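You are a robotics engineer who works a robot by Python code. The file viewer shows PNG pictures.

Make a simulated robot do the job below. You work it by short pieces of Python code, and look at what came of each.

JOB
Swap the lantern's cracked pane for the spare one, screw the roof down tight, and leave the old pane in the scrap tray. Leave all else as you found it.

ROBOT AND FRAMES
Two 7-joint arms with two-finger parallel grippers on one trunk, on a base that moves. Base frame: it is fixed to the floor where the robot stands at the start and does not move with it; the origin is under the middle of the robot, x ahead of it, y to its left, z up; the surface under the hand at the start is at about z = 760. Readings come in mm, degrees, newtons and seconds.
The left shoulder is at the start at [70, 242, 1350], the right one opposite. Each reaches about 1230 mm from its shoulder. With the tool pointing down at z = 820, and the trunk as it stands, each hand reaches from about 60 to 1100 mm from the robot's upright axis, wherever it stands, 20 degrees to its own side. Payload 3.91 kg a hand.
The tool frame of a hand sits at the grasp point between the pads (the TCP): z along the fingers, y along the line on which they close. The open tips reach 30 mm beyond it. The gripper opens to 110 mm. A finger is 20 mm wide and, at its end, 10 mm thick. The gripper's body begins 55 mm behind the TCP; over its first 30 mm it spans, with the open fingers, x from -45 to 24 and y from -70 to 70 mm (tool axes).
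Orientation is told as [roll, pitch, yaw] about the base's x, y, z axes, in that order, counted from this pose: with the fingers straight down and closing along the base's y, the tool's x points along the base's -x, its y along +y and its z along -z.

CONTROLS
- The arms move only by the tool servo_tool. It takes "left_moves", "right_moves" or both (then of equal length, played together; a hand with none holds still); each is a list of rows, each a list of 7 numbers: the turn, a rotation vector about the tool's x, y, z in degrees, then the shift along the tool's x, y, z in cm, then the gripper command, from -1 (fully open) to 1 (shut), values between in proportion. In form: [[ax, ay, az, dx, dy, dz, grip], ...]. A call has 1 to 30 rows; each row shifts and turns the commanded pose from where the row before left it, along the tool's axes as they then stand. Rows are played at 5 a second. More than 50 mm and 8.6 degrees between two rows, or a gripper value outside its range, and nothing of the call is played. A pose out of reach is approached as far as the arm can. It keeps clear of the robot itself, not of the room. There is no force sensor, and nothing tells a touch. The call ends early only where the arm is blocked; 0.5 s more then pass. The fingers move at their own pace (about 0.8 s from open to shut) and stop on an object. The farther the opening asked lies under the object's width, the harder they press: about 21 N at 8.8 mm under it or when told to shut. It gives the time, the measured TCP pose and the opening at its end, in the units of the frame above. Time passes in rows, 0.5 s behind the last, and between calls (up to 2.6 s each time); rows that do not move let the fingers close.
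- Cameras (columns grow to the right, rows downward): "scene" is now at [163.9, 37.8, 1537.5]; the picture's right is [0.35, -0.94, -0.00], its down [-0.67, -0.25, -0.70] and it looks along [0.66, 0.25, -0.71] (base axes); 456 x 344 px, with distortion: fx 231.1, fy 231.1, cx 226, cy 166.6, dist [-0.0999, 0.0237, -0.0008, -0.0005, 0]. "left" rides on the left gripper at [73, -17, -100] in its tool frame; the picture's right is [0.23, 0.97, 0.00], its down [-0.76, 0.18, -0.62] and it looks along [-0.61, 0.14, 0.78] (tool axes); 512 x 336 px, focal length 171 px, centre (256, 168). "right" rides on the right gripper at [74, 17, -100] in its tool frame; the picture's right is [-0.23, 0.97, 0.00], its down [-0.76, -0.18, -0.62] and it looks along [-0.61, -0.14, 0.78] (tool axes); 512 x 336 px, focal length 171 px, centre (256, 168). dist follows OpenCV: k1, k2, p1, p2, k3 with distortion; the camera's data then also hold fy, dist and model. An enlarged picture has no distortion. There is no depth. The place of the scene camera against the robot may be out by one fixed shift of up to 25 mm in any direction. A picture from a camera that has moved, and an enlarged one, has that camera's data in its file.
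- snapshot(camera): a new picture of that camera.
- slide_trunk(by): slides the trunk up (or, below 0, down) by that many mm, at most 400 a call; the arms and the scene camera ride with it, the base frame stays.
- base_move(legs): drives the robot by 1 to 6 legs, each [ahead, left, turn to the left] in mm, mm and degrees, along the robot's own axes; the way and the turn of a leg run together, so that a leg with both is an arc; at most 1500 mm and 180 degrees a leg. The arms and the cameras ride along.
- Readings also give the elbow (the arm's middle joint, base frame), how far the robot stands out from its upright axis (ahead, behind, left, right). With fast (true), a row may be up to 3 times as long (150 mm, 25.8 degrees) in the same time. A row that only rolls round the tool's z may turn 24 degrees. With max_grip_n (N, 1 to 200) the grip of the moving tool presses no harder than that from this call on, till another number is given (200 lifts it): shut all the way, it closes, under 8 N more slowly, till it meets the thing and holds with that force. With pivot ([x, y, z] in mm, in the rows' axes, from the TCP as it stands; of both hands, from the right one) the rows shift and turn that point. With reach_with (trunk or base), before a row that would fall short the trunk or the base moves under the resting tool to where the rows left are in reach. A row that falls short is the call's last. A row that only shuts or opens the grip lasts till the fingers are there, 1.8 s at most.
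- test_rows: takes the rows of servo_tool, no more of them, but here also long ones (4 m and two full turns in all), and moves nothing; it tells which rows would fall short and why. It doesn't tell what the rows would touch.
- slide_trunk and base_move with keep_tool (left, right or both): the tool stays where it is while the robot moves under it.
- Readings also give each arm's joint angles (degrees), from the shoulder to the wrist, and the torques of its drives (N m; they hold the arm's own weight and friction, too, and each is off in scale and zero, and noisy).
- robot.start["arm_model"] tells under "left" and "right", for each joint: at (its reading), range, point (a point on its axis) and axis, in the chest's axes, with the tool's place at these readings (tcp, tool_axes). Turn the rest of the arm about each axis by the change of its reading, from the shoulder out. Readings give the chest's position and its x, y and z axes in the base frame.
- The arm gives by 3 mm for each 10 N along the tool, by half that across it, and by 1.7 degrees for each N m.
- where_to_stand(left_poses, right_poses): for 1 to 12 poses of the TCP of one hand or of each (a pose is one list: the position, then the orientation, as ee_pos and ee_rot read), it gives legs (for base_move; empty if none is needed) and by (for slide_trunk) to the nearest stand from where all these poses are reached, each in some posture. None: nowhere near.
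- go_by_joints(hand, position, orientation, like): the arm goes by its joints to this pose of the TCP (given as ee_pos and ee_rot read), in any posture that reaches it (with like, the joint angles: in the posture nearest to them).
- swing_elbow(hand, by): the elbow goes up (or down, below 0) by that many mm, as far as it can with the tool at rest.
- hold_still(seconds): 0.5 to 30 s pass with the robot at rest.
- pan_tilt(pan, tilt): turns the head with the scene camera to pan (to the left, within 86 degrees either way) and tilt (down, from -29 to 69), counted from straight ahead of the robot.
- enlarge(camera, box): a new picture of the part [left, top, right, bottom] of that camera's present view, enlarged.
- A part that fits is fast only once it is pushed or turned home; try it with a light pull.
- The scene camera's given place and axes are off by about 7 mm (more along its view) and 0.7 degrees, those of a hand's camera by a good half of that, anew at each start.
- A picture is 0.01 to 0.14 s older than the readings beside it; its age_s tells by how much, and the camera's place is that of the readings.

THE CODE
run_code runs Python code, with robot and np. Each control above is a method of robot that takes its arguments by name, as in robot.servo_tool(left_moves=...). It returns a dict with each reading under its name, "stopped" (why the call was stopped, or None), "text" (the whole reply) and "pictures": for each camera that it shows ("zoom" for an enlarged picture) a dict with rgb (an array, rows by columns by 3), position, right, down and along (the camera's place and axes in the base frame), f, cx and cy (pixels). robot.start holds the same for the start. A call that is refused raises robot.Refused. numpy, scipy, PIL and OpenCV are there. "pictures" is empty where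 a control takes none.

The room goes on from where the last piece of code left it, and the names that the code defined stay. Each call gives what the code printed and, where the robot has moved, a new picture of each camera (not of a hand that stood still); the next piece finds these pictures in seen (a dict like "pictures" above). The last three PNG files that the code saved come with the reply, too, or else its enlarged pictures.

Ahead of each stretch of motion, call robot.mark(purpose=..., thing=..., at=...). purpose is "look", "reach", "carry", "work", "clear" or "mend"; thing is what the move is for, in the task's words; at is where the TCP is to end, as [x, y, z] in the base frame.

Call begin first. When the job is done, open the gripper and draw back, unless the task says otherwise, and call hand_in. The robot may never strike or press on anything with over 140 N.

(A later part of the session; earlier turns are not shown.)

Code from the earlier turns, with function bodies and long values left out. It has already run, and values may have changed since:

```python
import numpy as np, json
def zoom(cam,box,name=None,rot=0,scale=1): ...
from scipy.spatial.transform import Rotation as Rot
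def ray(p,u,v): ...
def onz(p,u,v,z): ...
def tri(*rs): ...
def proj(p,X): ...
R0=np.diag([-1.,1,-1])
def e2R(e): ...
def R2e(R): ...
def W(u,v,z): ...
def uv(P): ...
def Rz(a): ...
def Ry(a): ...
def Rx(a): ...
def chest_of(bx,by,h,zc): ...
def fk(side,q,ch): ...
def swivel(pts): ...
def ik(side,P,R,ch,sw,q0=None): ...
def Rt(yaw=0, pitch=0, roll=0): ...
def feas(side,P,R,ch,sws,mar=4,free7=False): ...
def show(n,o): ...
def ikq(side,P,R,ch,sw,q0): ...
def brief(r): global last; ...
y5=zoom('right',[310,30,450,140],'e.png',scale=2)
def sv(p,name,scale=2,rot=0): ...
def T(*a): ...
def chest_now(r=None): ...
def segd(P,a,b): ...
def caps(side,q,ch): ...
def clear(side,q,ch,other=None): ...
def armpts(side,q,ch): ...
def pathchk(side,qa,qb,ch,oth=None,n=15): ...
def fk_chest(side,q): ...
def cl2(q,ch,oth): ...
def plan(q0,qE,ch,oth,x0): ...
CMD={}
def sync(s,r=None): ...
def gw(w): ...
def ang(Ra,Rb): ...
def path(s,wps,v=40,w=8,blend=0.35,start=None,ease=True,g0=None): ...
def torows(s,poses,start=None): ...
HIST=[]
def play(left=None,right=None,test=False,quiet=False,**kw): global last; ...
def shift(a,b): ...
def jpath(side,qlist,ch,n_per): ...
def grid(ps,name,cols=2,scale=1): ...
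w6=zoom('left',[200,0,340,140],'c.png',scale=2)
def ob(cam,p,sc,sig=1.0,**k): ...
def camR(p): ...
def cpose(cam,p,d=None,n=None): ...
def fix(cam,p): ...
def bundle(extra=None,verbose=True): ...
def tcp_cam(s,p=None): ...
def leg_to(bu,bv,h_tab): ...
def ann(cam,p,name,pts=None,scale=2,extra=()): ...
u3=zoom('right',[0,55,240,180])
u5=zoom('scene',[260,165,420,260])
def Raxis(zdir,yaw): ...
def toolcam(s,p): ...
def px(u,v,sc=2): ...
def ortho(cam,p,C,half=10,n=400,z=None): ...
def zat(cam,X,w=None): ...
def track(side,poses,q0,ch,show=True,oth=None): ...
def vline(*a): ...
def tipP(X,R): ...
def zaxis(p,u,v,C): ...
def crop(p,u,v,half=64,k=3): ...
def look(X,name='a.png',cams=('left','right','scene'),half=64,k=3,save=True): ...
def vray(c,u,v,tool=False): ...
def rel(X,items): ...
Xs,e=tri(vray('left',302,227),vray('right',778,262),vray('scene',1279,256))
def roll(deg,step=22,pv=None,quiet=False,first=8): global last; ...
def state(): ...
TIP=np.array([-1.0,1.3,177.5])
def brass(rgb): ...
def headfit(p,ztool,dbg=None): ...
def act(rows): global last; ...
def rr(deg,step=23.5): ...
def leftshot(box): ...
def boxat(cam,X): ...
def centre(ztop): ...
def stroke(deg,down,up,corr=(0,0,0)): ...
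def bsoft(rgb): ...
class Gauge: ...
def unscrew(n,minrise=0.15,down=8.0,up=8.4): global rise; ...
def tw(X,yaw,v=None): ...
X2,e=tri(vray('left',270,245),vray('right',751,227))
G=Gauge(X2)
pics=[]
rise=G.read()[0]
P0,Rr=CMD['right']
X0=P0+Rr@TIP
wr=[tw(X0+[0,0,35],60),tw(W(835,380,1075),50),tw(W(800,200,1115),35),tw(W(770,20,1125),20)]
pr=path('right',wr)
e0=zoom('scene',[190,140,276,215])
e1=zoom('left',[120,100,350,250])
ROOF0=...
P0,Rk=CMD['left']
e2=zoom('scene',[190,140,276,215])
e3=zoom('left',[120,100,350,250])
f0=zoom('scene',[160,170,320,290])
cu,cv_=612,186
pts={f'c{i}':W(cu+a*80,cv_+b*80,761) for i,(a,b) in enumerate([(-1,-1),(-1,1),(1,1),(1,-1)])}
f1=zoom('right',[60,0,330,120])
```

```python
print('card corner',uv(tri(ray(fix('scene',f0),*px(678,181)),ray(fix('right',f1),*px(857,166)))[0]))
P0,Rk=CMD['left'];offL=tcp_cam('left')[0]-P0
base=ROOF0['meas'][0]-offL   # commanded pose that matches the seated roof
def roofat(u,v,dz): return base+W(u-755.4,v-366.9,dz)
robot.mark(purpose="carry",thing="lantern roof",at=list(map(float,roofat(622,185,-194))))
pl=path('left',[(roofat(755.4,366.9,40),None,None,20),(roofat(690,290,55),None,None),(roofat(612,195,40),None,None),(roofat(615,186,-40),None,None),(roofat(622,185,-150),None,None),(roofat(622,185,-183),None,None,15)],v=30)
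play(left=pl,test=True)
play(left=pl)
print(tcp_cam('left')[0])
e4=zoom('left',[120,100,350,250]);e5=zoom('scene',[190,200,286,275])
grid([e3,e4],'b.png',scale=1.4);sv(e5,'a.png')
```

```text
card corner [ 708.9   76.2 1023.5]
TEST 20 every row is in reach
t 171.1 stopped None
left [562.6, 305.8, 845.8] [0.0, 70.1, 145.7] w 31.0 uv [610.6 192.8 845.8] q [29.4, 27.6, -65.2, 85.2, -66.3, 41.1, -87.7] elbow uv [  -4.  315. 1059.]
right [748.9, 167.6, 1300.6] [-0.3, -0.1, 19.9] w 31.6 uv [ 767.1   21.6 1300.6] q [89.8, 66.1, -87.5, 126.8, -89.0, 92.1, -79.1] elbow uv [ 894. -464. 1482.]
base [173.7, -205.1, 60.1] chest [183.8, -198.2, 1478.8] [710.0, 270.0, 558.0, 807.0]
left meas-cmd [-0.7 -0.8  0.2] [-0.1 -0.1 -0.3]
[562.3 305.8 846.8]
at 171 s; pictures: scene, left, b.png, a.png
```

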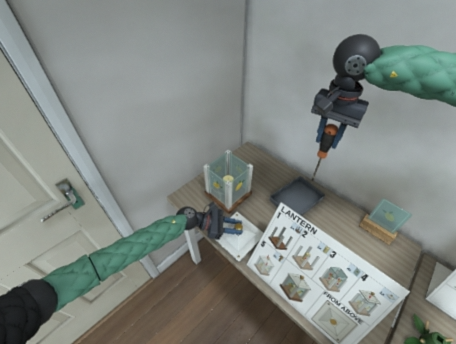

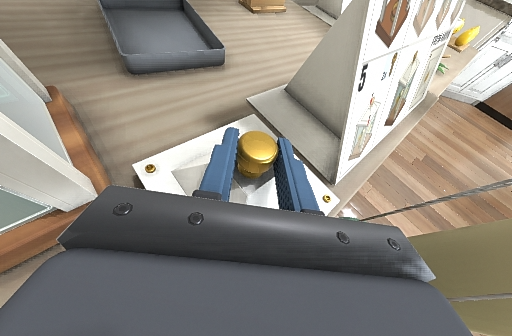

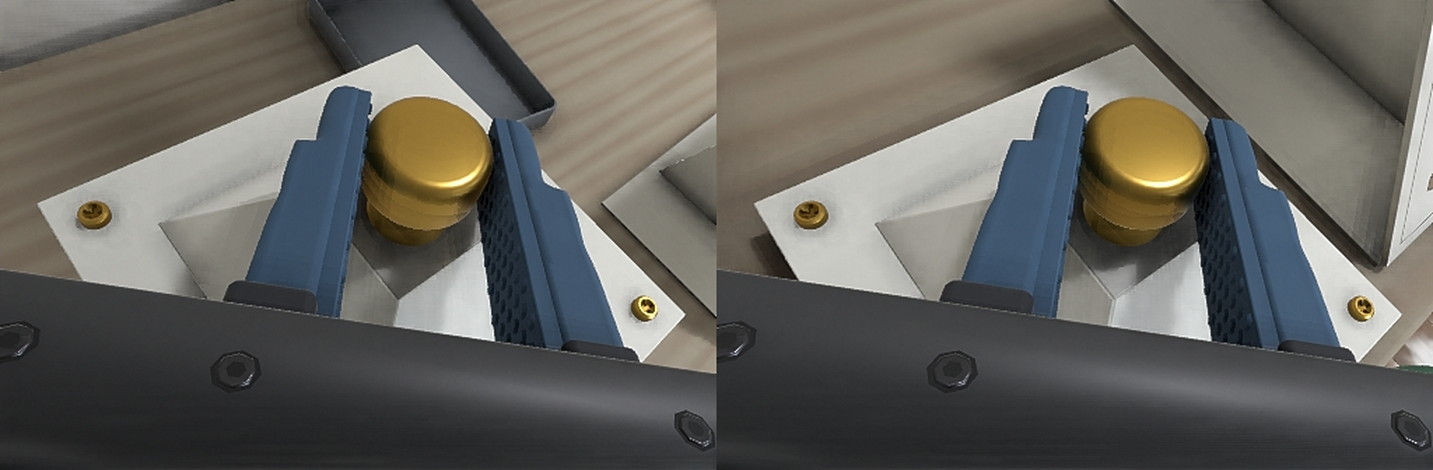

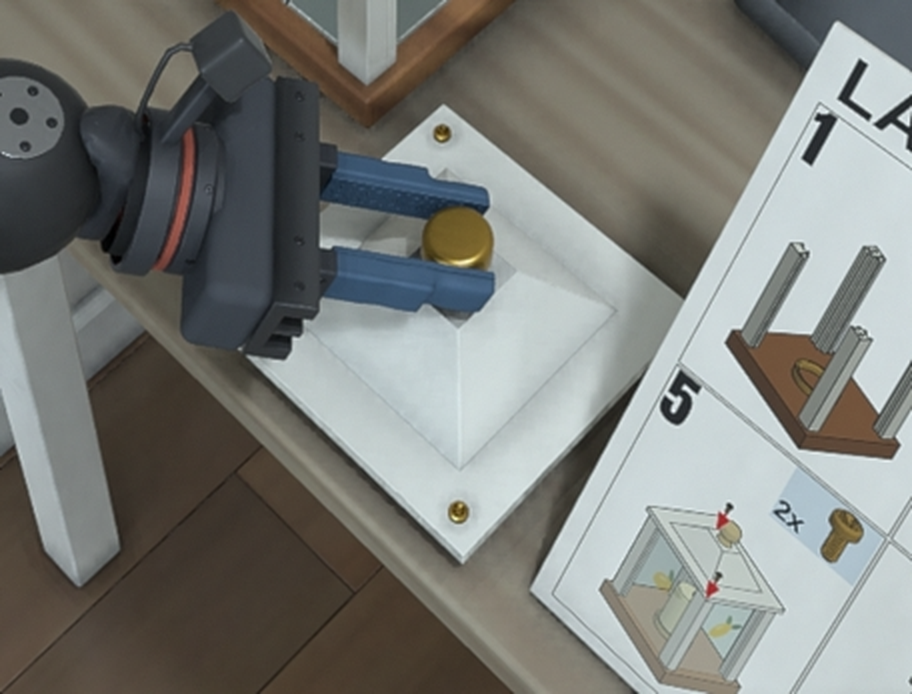

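```python
P0,Rk=CMD['left']
bx1=boxat('left',W(622-67,185-66,784));bx2=boxat('left',W(622+68,185+66,784))
n0=[zoom('left',bx1),zoom('left',bx2)]
play(left=[(P0+[0,0,-z],Rk,1) for z in (2,4.5,7,8.5)],quiet=True)
print(tcp_cam('left')[0],last['left_ee_pos'],last['left_joint torques'],HIST[-2][1]['left_joint torques'])
n1=[zoom('left',bx1),zoom('left',bx2)]
grid(n0+n1,'a.png')
```

```text
[560.4 308.  838.8] [561.7, 307.6, 836.8] [40.8, 4.78, 13.11, 18.84, 1.72, -0.24, -0.13] [40.29, 4.36, 14.87, 18.16, 1.66, -0.37, -0.15]
at 173 s; pictures: scene, left, a.png
```

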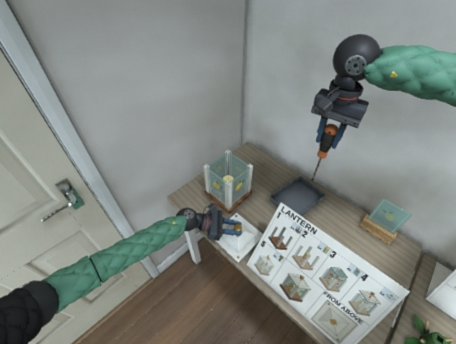

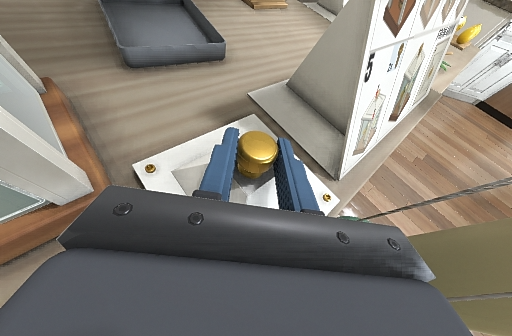

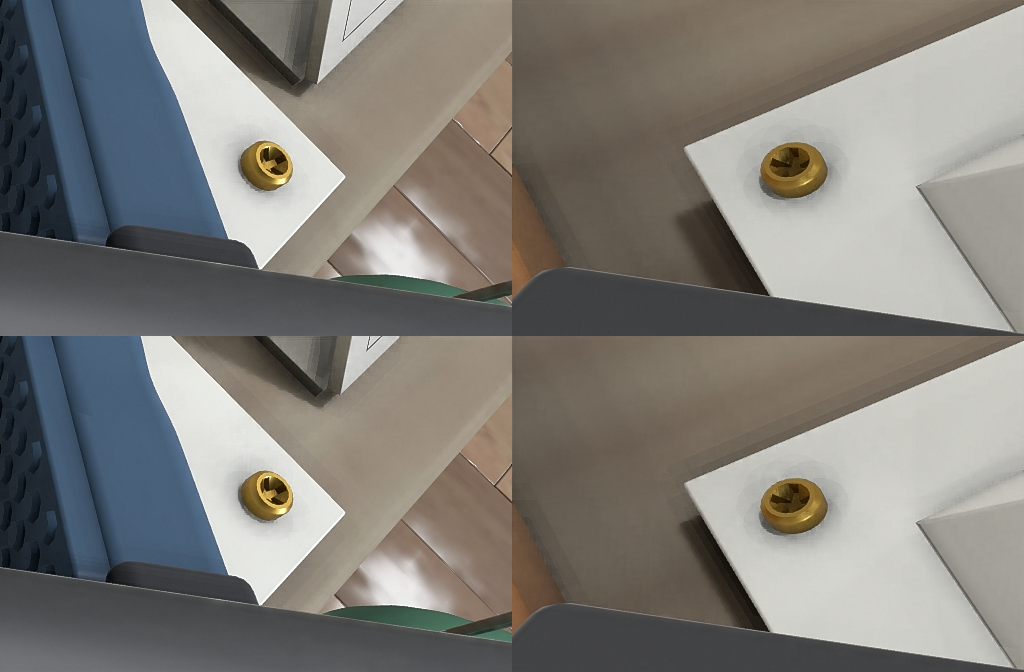

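```python
P0,Rk=CMD['left']
play(left=[(P0+[0,0,-z],Rk,1) for z in (1.5,3,4.5,5.5)],quiet=True)
print(tcp_cam('left')[0],last['left_ee_pos'],last['left_joint torques'])
n2=[zoom('left',bx1),zoom('left',bx2)]
grid(n1+n2,'a.png')
```

```text
[561.9 306.6 836.6] [562.4, 307.6, 833.2] [34.66, 6.9, 10.91, 13.88, -0.02, -0.68, -0.07]
at 174 s; pictures: scene, left, a.png
```

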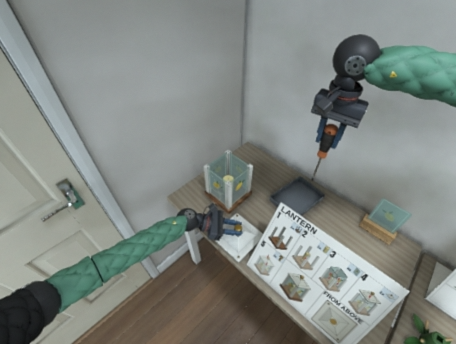

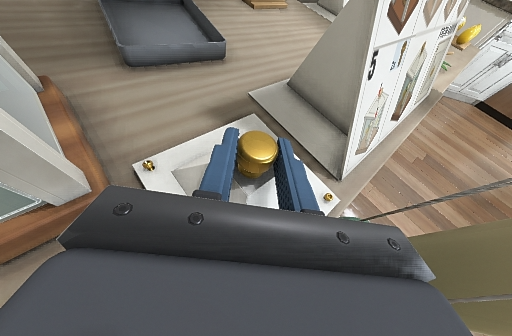

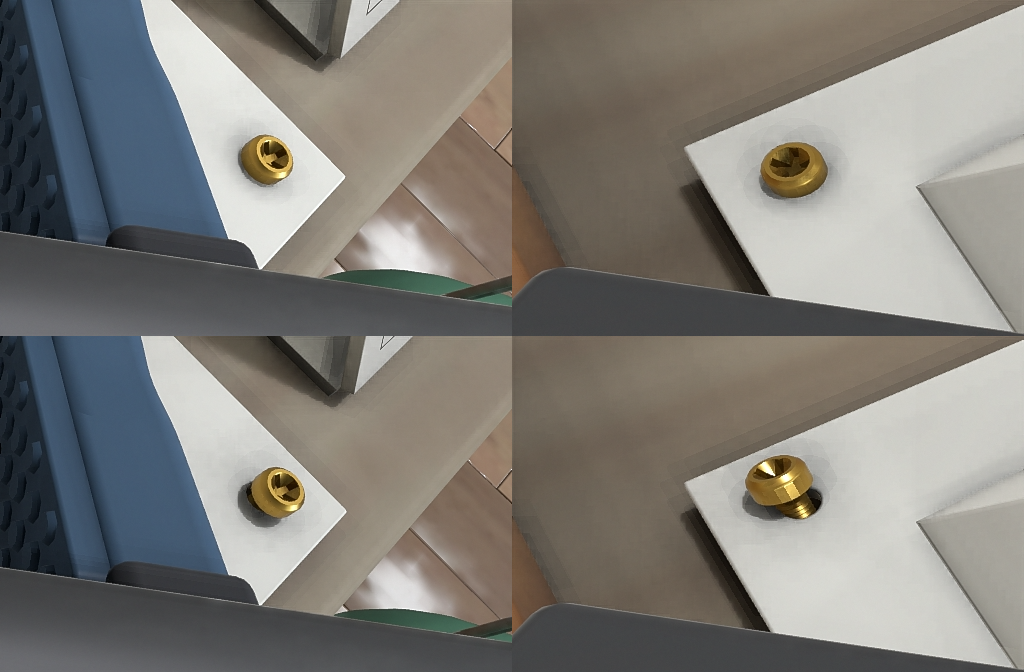

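```python
XA=W(622+68,185+66,775);XB=W(622-67,185-66,775)
i1=look(XA,k=4,save=False);i2=look(XB,k=4,save=False)
grid(i1+i2,'a.png',cols=3,scale=0.9)
o1=zoom('scene',[195,140,265,215],'b.png',scale=2)
o2=zoom('right',[330,0,450,110],'c.png',scale=2)
```

```text
at 174 s; pictures: a.png, b.png, c.png
```

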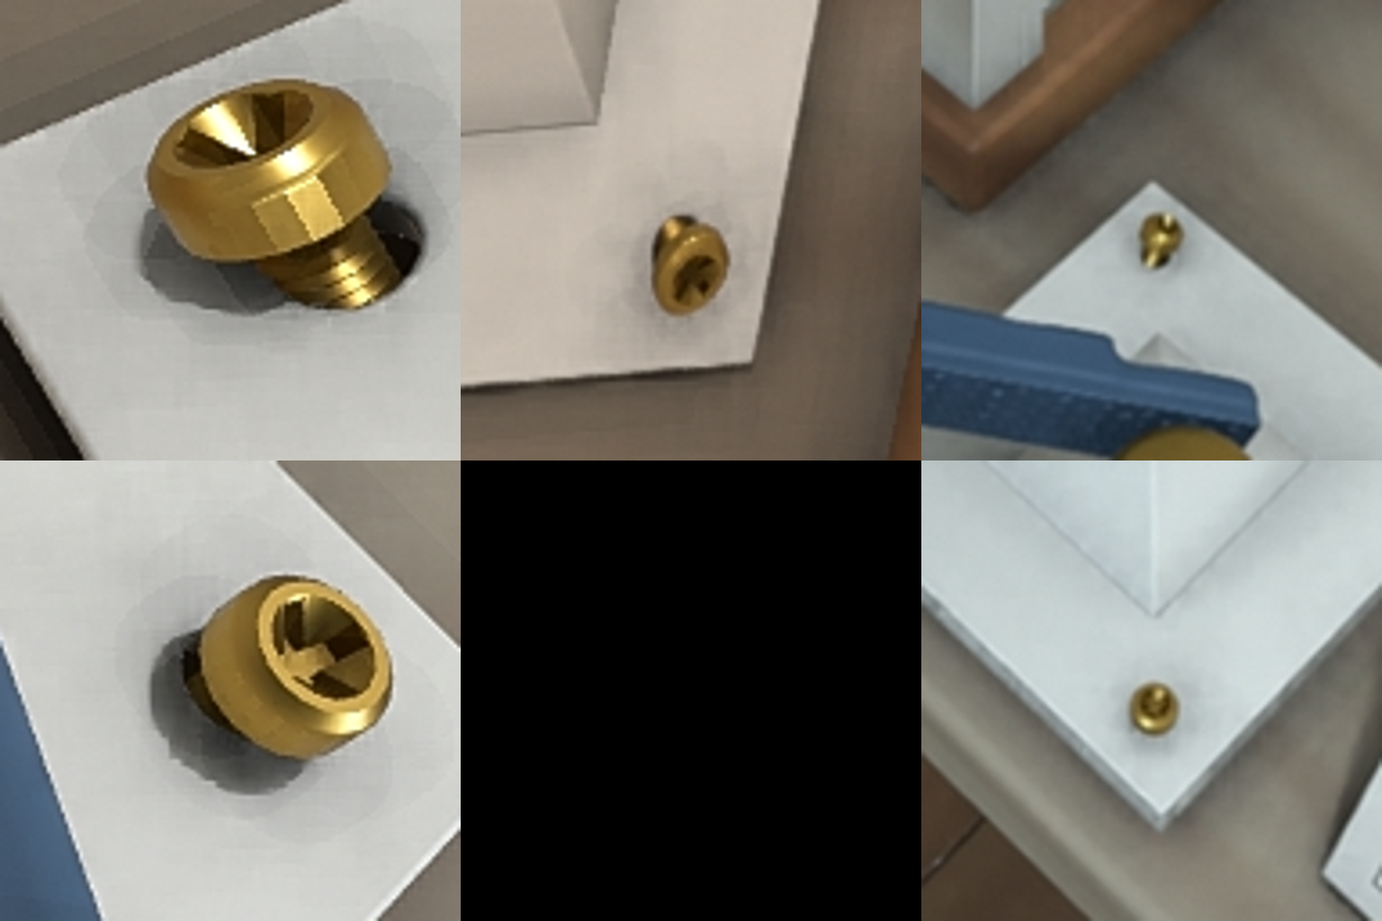

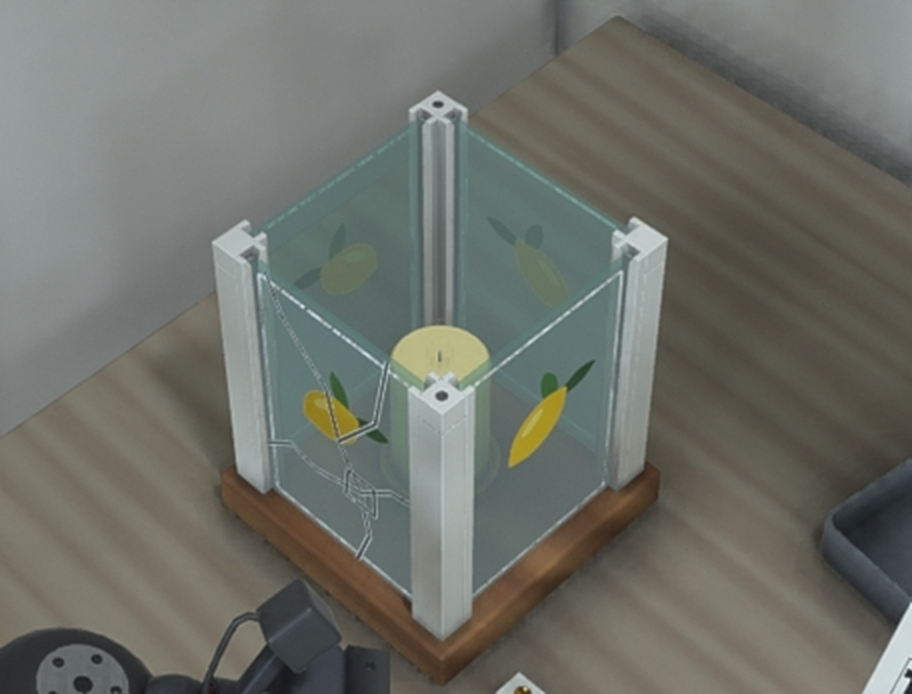

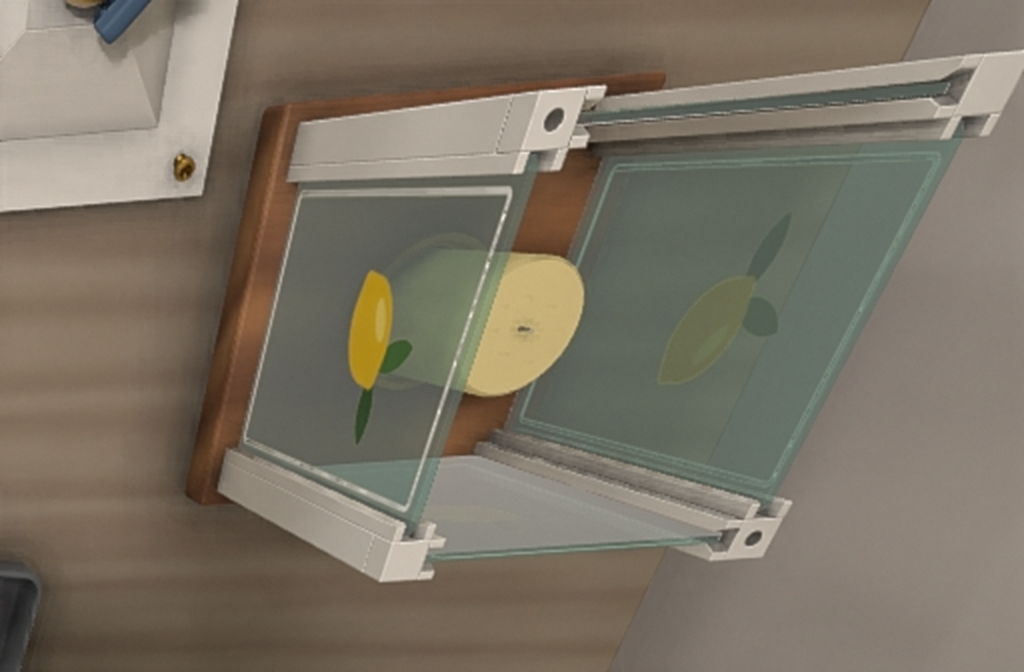

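```python
o3=zoom('right',[380,0,466,56],'a.png',scale=2)
o4=zoom('scene',[200,158,240,190],'b.png',scale=2)
F1=fix('scene',o1);F2=fix('right',o2)
def T2(*a):
    X,e=tri(*[ray(p,*px(u,v)) for p,u,v in a]);return uv(X),e
print('holeFR',*T2((F1,441,395),(F2,554,118)))
print('holeBL',*T2((F1,438,104),(F2,753,538)))
print('postBR outer',*T2((F1,668,238),(F2,381,581)))
print('postFR outer',*T2((F1,442,415),(F2,539,90)))
print('base FR top',*T2((F1,443,655),(F2,285,105)))
print('base BR top',*T2((F1,660,472),(F2,203,502)))
print('wick',*T2((F1,440,352),(F2,528,330)))
```

```text
holeFR [688.6 301.6 957.4] [0.1 0.1]
holeBL [824.2 434.8 956.9] [0.3 0.3]
postBR outer [829.6 292.2 958.5] [0.8 0.8]
postFR outer [681.3 294.2 956.6] [0.3 0.3]
base FR top [675.  287.9 786.1] [0.3 0.3]
base BR top [836.5 287.8 783.2] [1.4 1.4]
wick [756.9 369.1 877.7] [0.4 0.4]
at 174 s; pictures: a.png, b.png
```

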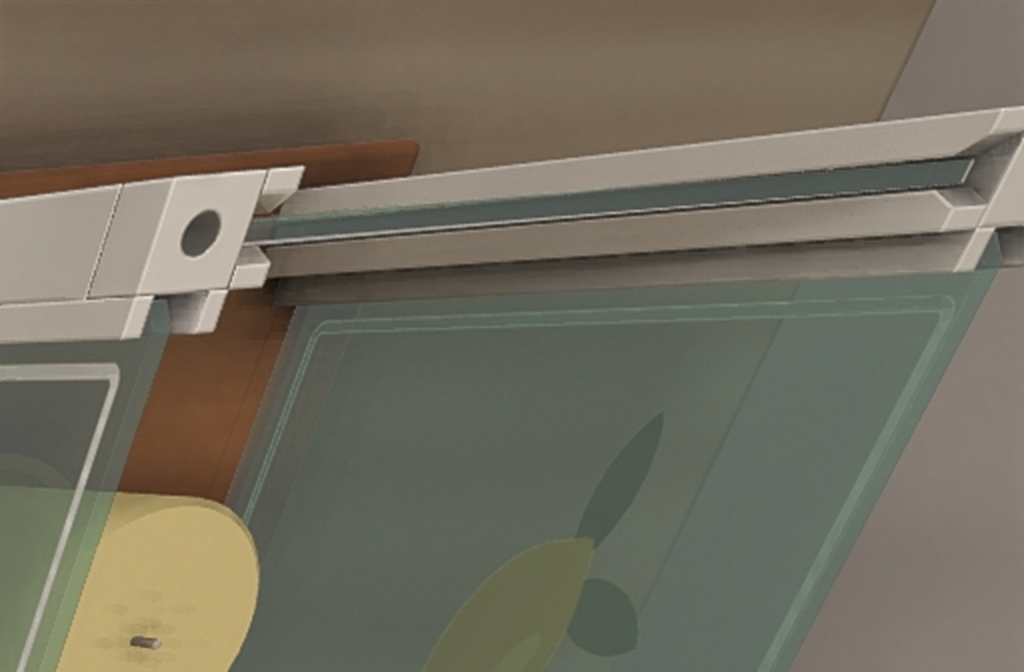

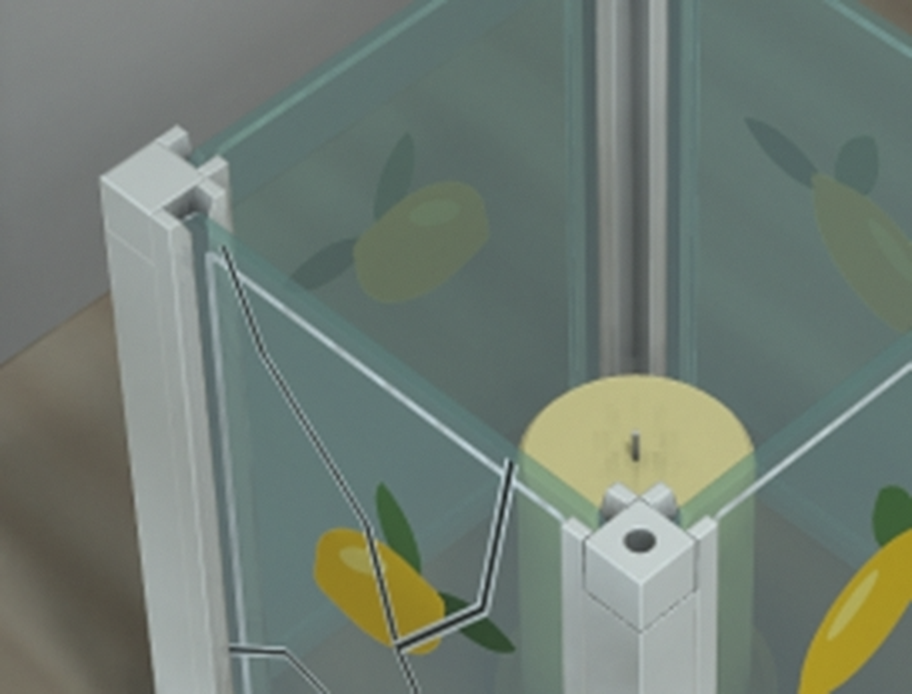

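```python
ROOF1=dict(cmd=CMD['left'],meas=tcp_cam('left'),left=zoom('left',[120,100,350,250]))
P0,Rk=CMD['left']
Rp=Rt(90-0.5);PC=W(689.2,368.8,0)
robot.mark(purpose="clear",thing="lantern roof",at=list(map(float,P0-Rk[:,2]*45)))
pl=[(P0+[0,0,1.0],Rk,gw(48)),(P0+[0,0,1.5],Rk,gw(48))]
wps=[(P0-Rk[:,2]*40+[0,0,12],Rk,gw(48),25),(W(590,255,960),Rz(11-50)@Ry(-45)@R0@Rz(180),gw(40)),(W(650,335,1030),Rz(11-75)@Ry(-12)@R0@Rz(180),gw(34)),(PC+[0,0,1003],Rp,gw(30))]
pl+=path('left',wps,v=35,g0=gw(48),start=(P0+[0,0,1.5],Rk))
track('left',pl,last['left_joint angles'],chest_now(),3)
play(left=pl,test=True)
play(left=pl[:5],quiet=True)
robot.mark(purpose="reach",thing="cracked pane",at=list(map(float,PC+[0,0,952])))
play(left=pl[5:])
q1_=zoom('left',[150,0,380,200],'a.png',scale=2)
grid(look(XA,k=4,save=False,cams=('scene',))+look(XB,k=4,save=False,cams=('scene',)),'b.png')
```

```text
0 [ 29.  27. -65.  84. -66.  41. -88.] 0.0 [ 88.  44. 231. 999.] [611. 194. 833.] [   7.  318. 1047.]
3 [ 29.  29. -65.  86. -66.  41. -88.] 0.0 [ 96.  59. 219. 999.] [598. 208. 846.] [  -8.  328. 1055.]
6 [ 42.  35. -74.  96. -84.  44. -62.] 0.0 [132.  59. 143. 999.] [588. 243. 924.] [  -1.  412. 1139.]
9 [ 56.  33. -80.  97. -94.  60. -53.] 0.0 [175.  32.  96. 999.] [611. 283. 984.] [  65.  459. 1214.]
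12 [ 67.  27. -86.  91. -99.  75. -60.] 0.0 [197.  36.  82. 999.] [ 645.  328. 1022.] [ 143.  473. 1277.]
15 [  71.   21.  -92.   83. -106.   78.  -74.] 0.0 [199.  -1.  93. 999.] [ 685.  365. 1006.] [ 204.  462. 1303.]
16 [  71.   20.  -93.   82. -107.   78.  -76.] 0.0 [200.  -0.  95. 999.] [ 689.  369. 1003.] [ 210.  460. 1305.]
TEST 17 every row is in reach
t 178.7 stopped None
left [602.5, 494.7, 1000.8] [0.2, 0.1, 100.6] w 30.1 uv [ 685.8  370.6 1000.8] q [72.4, 21.0, -94.8, 82.3, -105.4, 76.7, -75.7] elbow uv [ 199.  451. 1320.]
right [748.5, 168.0, 1303.1] [-0.3, -0.1, 19.9] w 31.6 uv [ 766.8   22.1 1303.1] q [89.9, 66.2, -87.4, 127.2, -89.0, 92.2, -78.8] elbow uv [ 890. -466. 1480.]
base [173.7, -205.1, 60.1] chest [186.8, -196.6, 1478.6] [881.0, 270.0, 483.0, 808.0]
left meas-cmd [-3.7  1.2 -2.2] [-0.1  0.2  0.1]
at 179 s; pictures: scene, left, a.png, b.png
```

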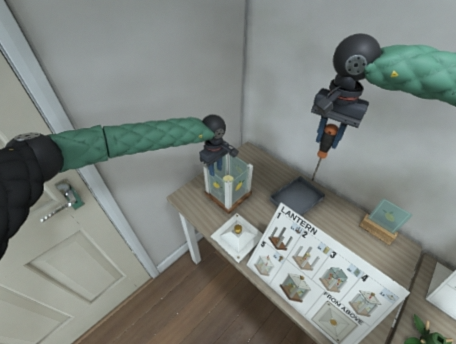

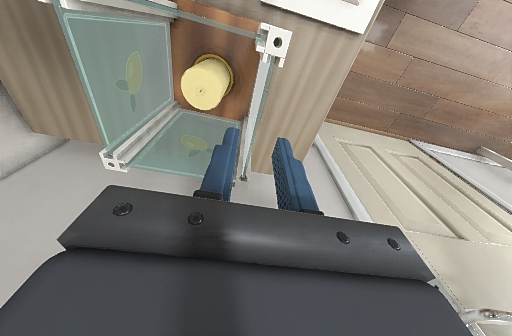

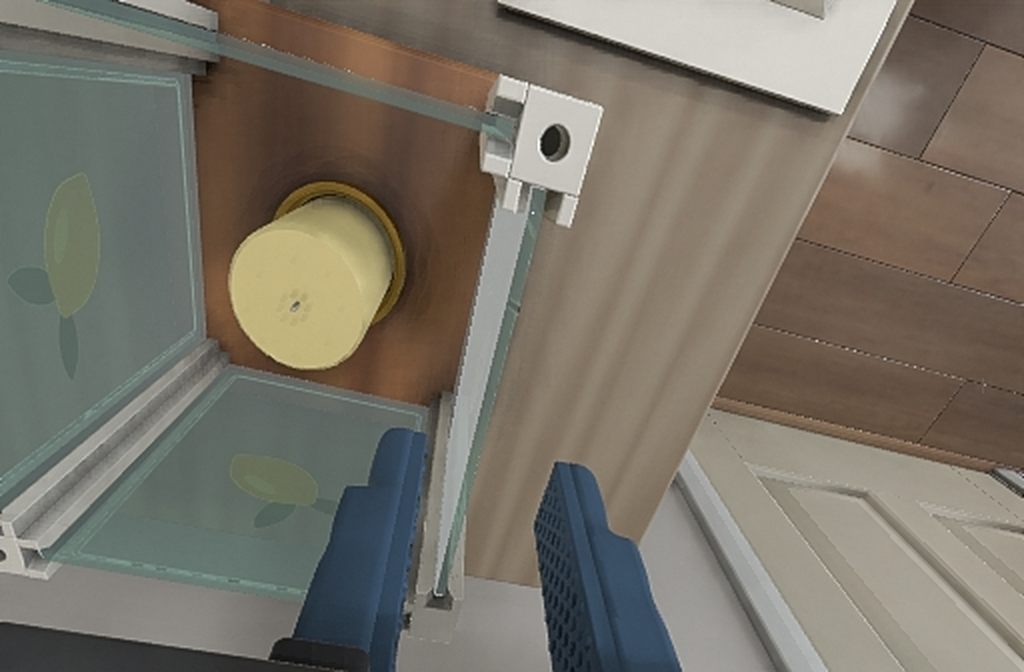

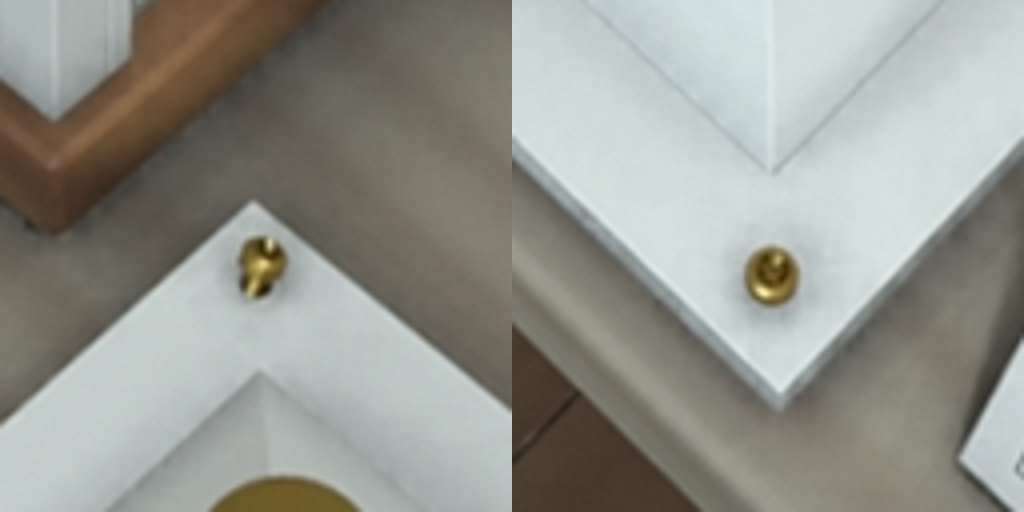

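```python
q2_=zoom('left',[232,20,318,76],'a.png',scale=2);q3_=zoom('left',[205,145,291,201],'b.png',scale=2)
q4_=zoom('left',[80,135,166,191])
FQ=fix('left',q1_);Pl,Rl=tcp_cam('left',q1_);print(uv(Pl),R2e(Rl))
print('holeFR',*T2((F1,441,395),(F2,554,118),(FQ,554,143)),uv(onz(FQ,*px(554,143),957)))
for a in((537,192),(441,592)):
    X=onz(FQ,*px(*a),951);print(uv(X),Rl.T@(X-Pl))
F4=fix('scene',o4);print('pane top left corner',*T2((F4,200,214),(FQ,441,594),(fix('right',o3),972,163)))
print('crack at top',*T2((F4,513,457),(FQ,514,306)))
sv(q4_,'c.png')
```

```text
[ 685.3  371.  1002.2] [  0.2   0.3 100.8]
holeFR [687.9 301.7 957.8] [0.6 0.7 1.2] [686.7 302.3 957. ]
[687.  311.3 951. ] [59.5 -2.1 51.5]
[686.8 427.2 951. ] [-56.4  -1.5  51. ]
pane top left corner [688.3 420.7 959.2] [0.3 0.7 0.9]
crack at top [686.8 332.9 957.3] [0.2 0.2]
at 179 s; pictures: a.png, b.png, c.png
```

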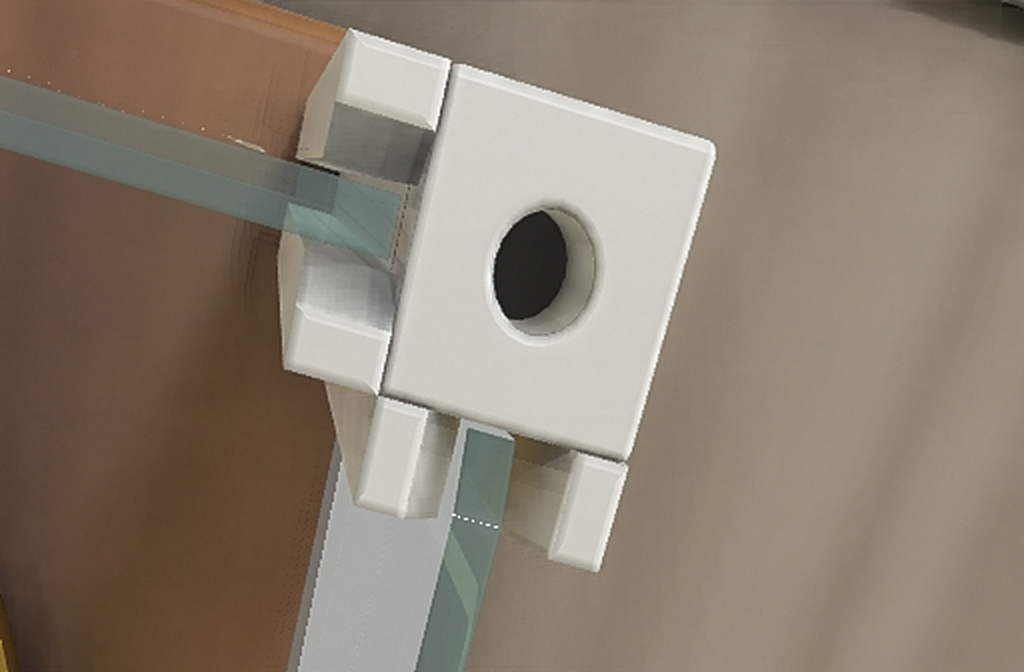

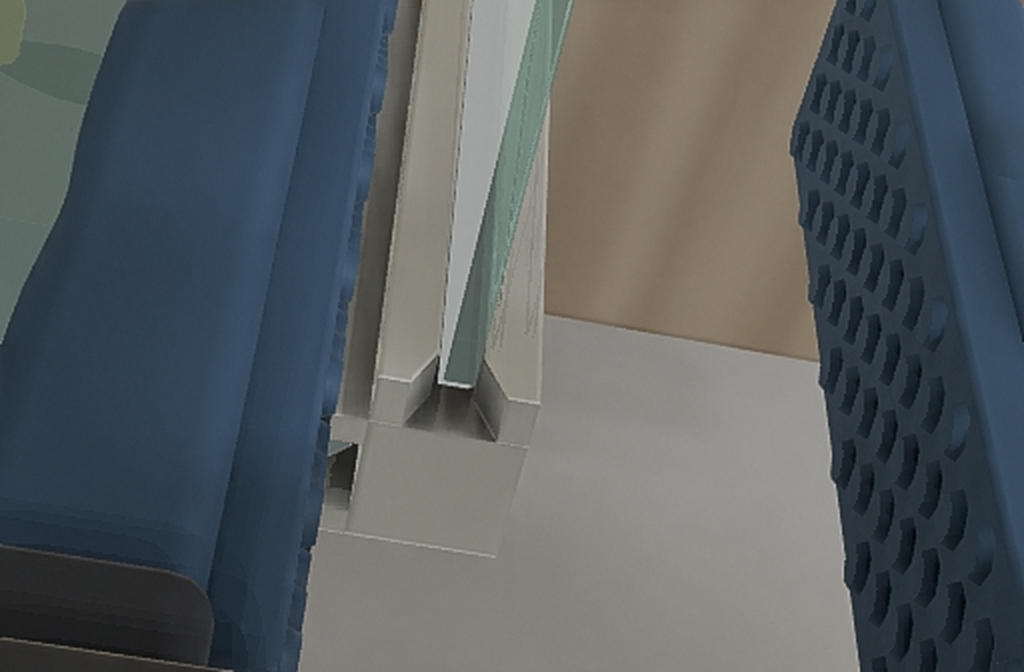

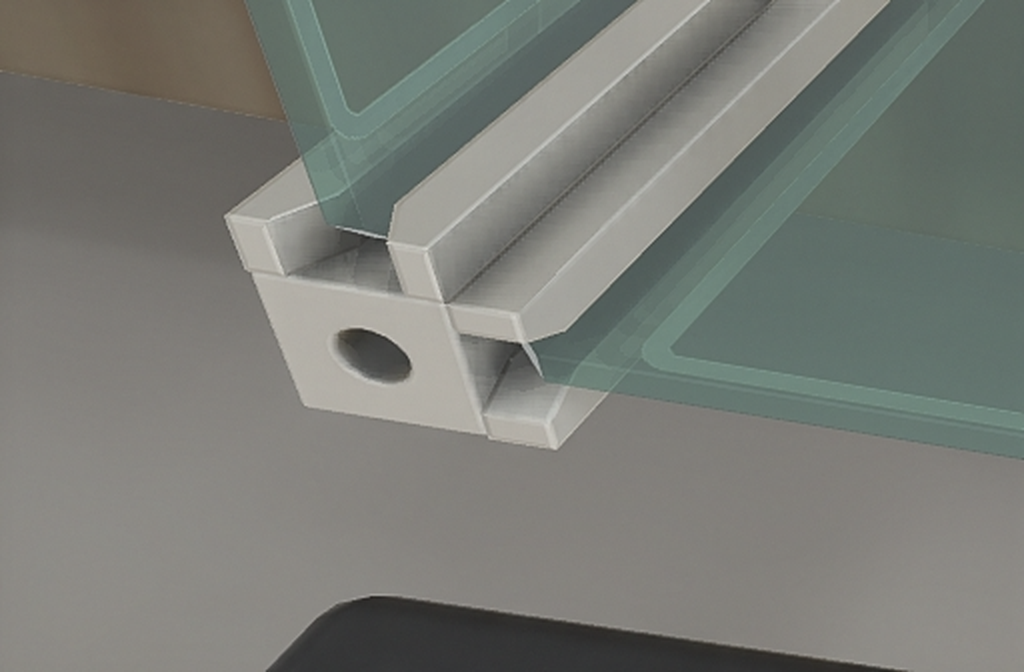

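```python
def topz(p,u,v,z=957.3,cam='left'): return onz(fix(cam,p),*px(u,v),z)
hFR=topz(q2_,544,273);hBL=topz(q4_,372,356)
gR=(topz(q2_,427,408)+topz(q2_,577,449))/2;gL=(topz(q3_,408,426)+topz(q3_,495,441))/2
print(uv(hFR),uv(hBL),np.linalg.norm(hFR-hBL),uv(gR),uv(gL),np.linalg.norm(gR-gL))
print('flare',np.linalg.norm(topz(q2_,427,408)-topz(q2_,577,449)),'post',np.linalg.norm(topz(q2_,455,65)-topz(q2_,715,145)))
eR=topz(q2_,478,521,956.3);eL=topz(q3_,490,290,956.3);print('pane edge',uv(eR),uv(eL))
gm=(gR+gL)/2;gd=gL-gR;yawp=np.degrees(np.arctan2(gd[1],gd[0]));print(uv(gm),yawp)
offL=Pl-CMD['left'][0];dR=Rl@CMD['left'][1].T;print(offL,Rot.from_matrix(dR).as_rotvec(degrees=True))
Pt=np.r_[gm[:2],958.0];Rpn=e2R([0,0,yawp-0.2])
pl=path('left',[(Pt-offL+[0,0,28],Rpn,gw(26)),(Pt-offL,Rpn,gw(20))],v=14)
play(left=pl,quiet=True)
q5_=zoom('left',[205,100,325,200]);Pl2,Rl2=tcp_cam('left',q5_);print(uv(Pl2),R2e(Rl2))
sv(q5_,'a.png')
```

```text
[686.7 302.3 957.3] [821.8 435.4 957.3] 189.70449962323622 [686.8 309.7 957.3] [687.3 429.  957.3] 119.23484999169168
flare 8.974888954848742 post 14.490575536308683
pane edge [686.8 314.5 956.3] [686.9 412.2 956.3]
[687.1 369.3 957.3] 100.760536385754
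[-4.2  1.4 -0.8] [-0.3  0.2  0.3]
[688.6 368.2 958.9] [  0.2   0.  100.7]
at 180 s; pictures: scene, left, a.png
```

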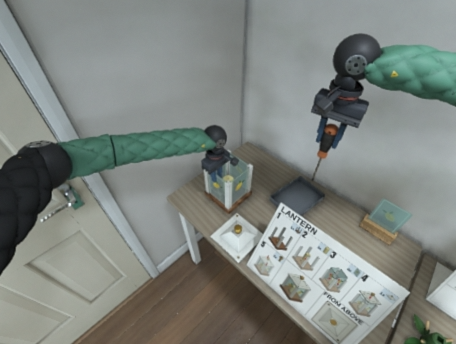

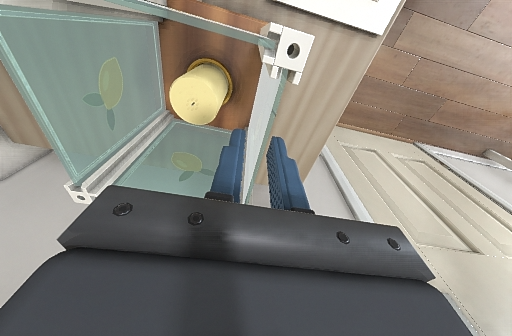

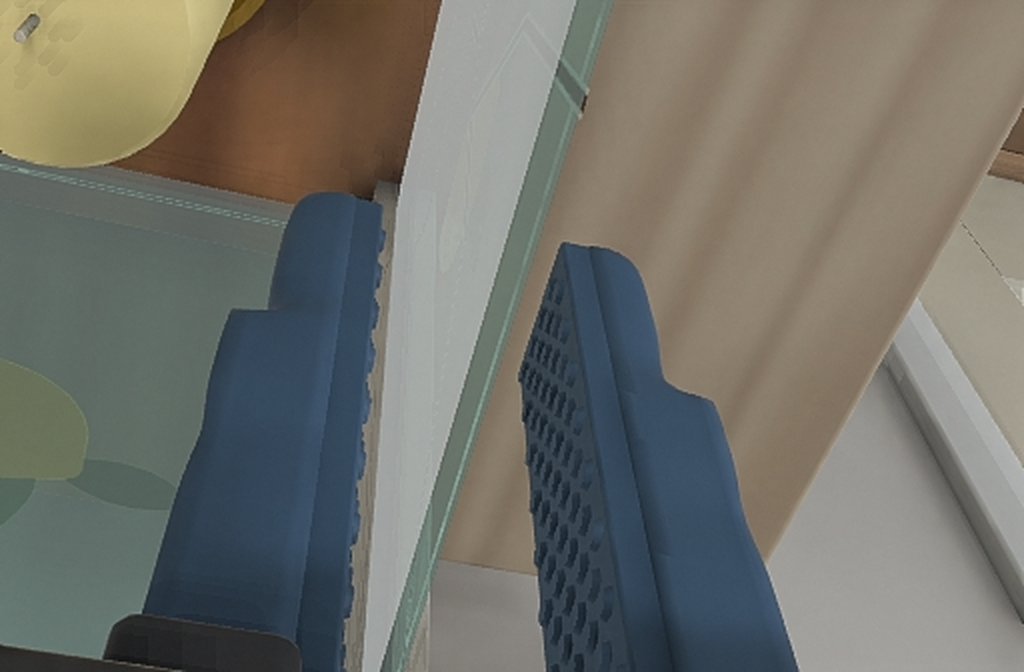

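```python
tq5=toolcam('left',q5_)
ee=[onz(tq5,*px(*a),2.3) for a in((583,40),(470,400),(402,650))];print(ee)
dy=float(np.mean([e[1] for e in ee]))
P0,Rp=CMD['left']
Pn=P0+Rp[:,1]*dy if abs(dy)>0.6 else P0
robot.mark(purpose="carry",thing="cracked pane, out of its grooves",at=list(map(float,Pl2+[0,0,195])))
play(left=[(Pn,Rp,gw(14)),(Pn,Rp,1.0)],quiet=True);print(last['left_width'],last['left_joint torques'])
PANE0=dict(cmd=CMD['left'],meas=tcp_cam('left'),near=zoom('left',[240,20,326,76]),full=robot.snapshot(camera='left')['pictures']['left'])
s0=zoom('scene',[195,140,265,215])
play(left=[(Pn+[0,0,z],Rp,1.0) for z in (2,6,12,19,26,30)])
s1_=zoom('scene',[195,140,265,215]);grid([s0,s1_],'a.png',scale=1.5);print(last['left_joint torques'])
```

```text
[array([41.5,  1. ,  2.3]), array([3.6, 0.5, 2.3]), array([-35.2,   1.2,   2.3])]
2.7 [63.18, -1.75, 20.48, 7.65, 0.62, -0.46, -0.06]
t 182.9 stopped None
left [605.3, 494.8, 986.9] [0.3, 0.0, 100.6] w 2.4 uv [688.6 370.2 986.9] q [71.8, 20.4, -95.1, 81.1, -105.9, 76.2, -76.1] elbow uv [ 201.  447. 1316.]
right [748.1, 169.1, 1302.1] [-0.3, -0.1, 19.9] w 31.6 uv [ 766.6   23.2 1302.1] q [89.9, 66.2, -87.4, 127.2, -89.0, 92.2, -78.8] elbow uv [ 891. -467. 1480.]
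base [173.7, -205.1, 60.1] chest [187.0, -196.6, 1478.6] [882.0, 270.0, 478.0, 808.0]
left meas-cmd [-2.   2.7 -1.9] [-0.1  0.3  0. ]
[62.63, -0.96, 20.71, 4.43, 0.36, -0.62, -0.1]
at 183 s; pictures: scene, left, a.png
```

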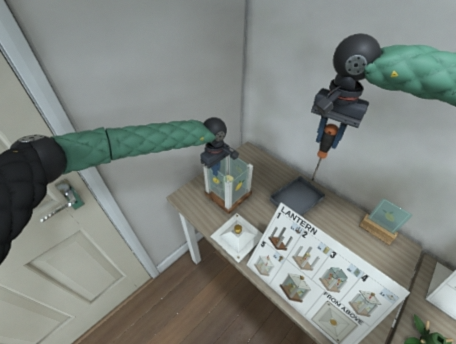

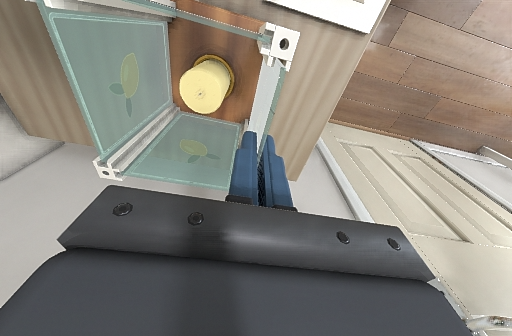

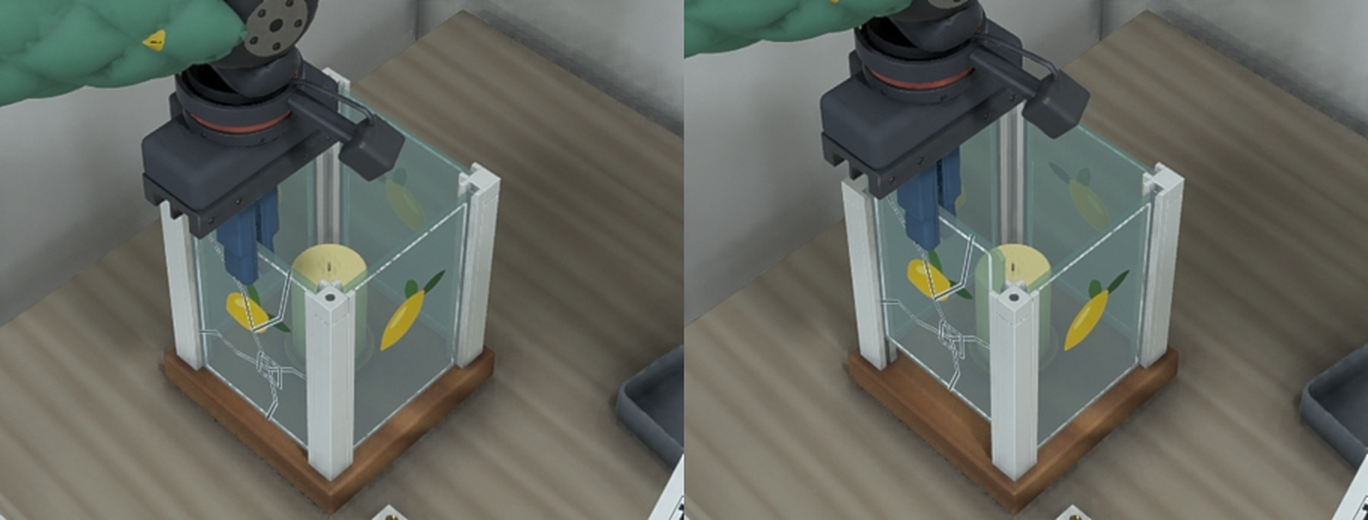

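```python
P0,Rp=CMD['left']
pl=path('left',[(P0+[0,0,170],None,None)],v=22)
play(left=pl)
Fu3=fix('right',u3);Fu5=fix('scene',u5);Fw6=fix('left',w6);Fy5=fix('right',y5)
def T3(*a):
    X,e=tri(*[ray(p,*px(u,v)) for p,u,v in a]);return X,uv(X),e
print('FR',*T3((Fu3,818,238),(Fw6,201,308),(Fy5,331,210)))
print('FL',*T3((Fu3,965,363),(Fw6,527,380),(Fu5,55,245),(Fy5,695,116)))
print('BR',*T3((Fu3,687,407),(Fw6,233,582),(Fu5,344,240),(Fy5,306,614)))
print('BL',*T3((Fw6,455,627),(Fu5,210,141),(Fy5,591,554)))
PANE1=dict(cmd=CMD['left'],meas=tcp_cam('left'),z=zoom('left',[215,40,335,160]))
sv(PANE1['z'],'a.png')
s2_=zoom('scene',[190,100,276,200],'b.png',scale=2)
```

```text
t 185.2 stopped None
left [603.6, 495.6, 1160.6] [0.1, 0.0, 100.7] w 2.4 uv [ 687.1  371.3 1160.6] q [80.8, 23.3, -90.1, 89.2, -98.8, 85.9, -73.2] elbow uv [ 192.  473. 1398.]
right [747.9, 169.1, 1302.2] [-0.3, -0.1, 19.9] w 31.6 uv [ 766.4   23.3 1302.2] q [89.9, 66.2, -87.4, 127.2, -89.0, 92.2, -78.8] elbow uv [ 891. -467. 1480.]
base [173.7, -205.1, 60.1] chest [186.8, -196.5, 1478.6] [879.0, 270.0, 497.0, 808.0]
left meas-cmd [-3.7  3.5  1.8] [-0.   0.1  0.1]
FR [816.9 214.4 790.3] [842.8  54.5 790.3] [5.6 3.6 2.6]
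FL [813.9 365.7 787.1] [868.8 203.7 787.1] [5.  2.  2.4 4.1]
BR [1028.2  219.1  789.3] [1051.1   18.9  789.3] [3.6 1.4 2.3 2.1]
BL [1027.6  374.7  786.7] [1080.2  171.7  786.7] [2.9 4.8 1.9]
at 185 s; pictures: scene, left, a.png, b.png
```

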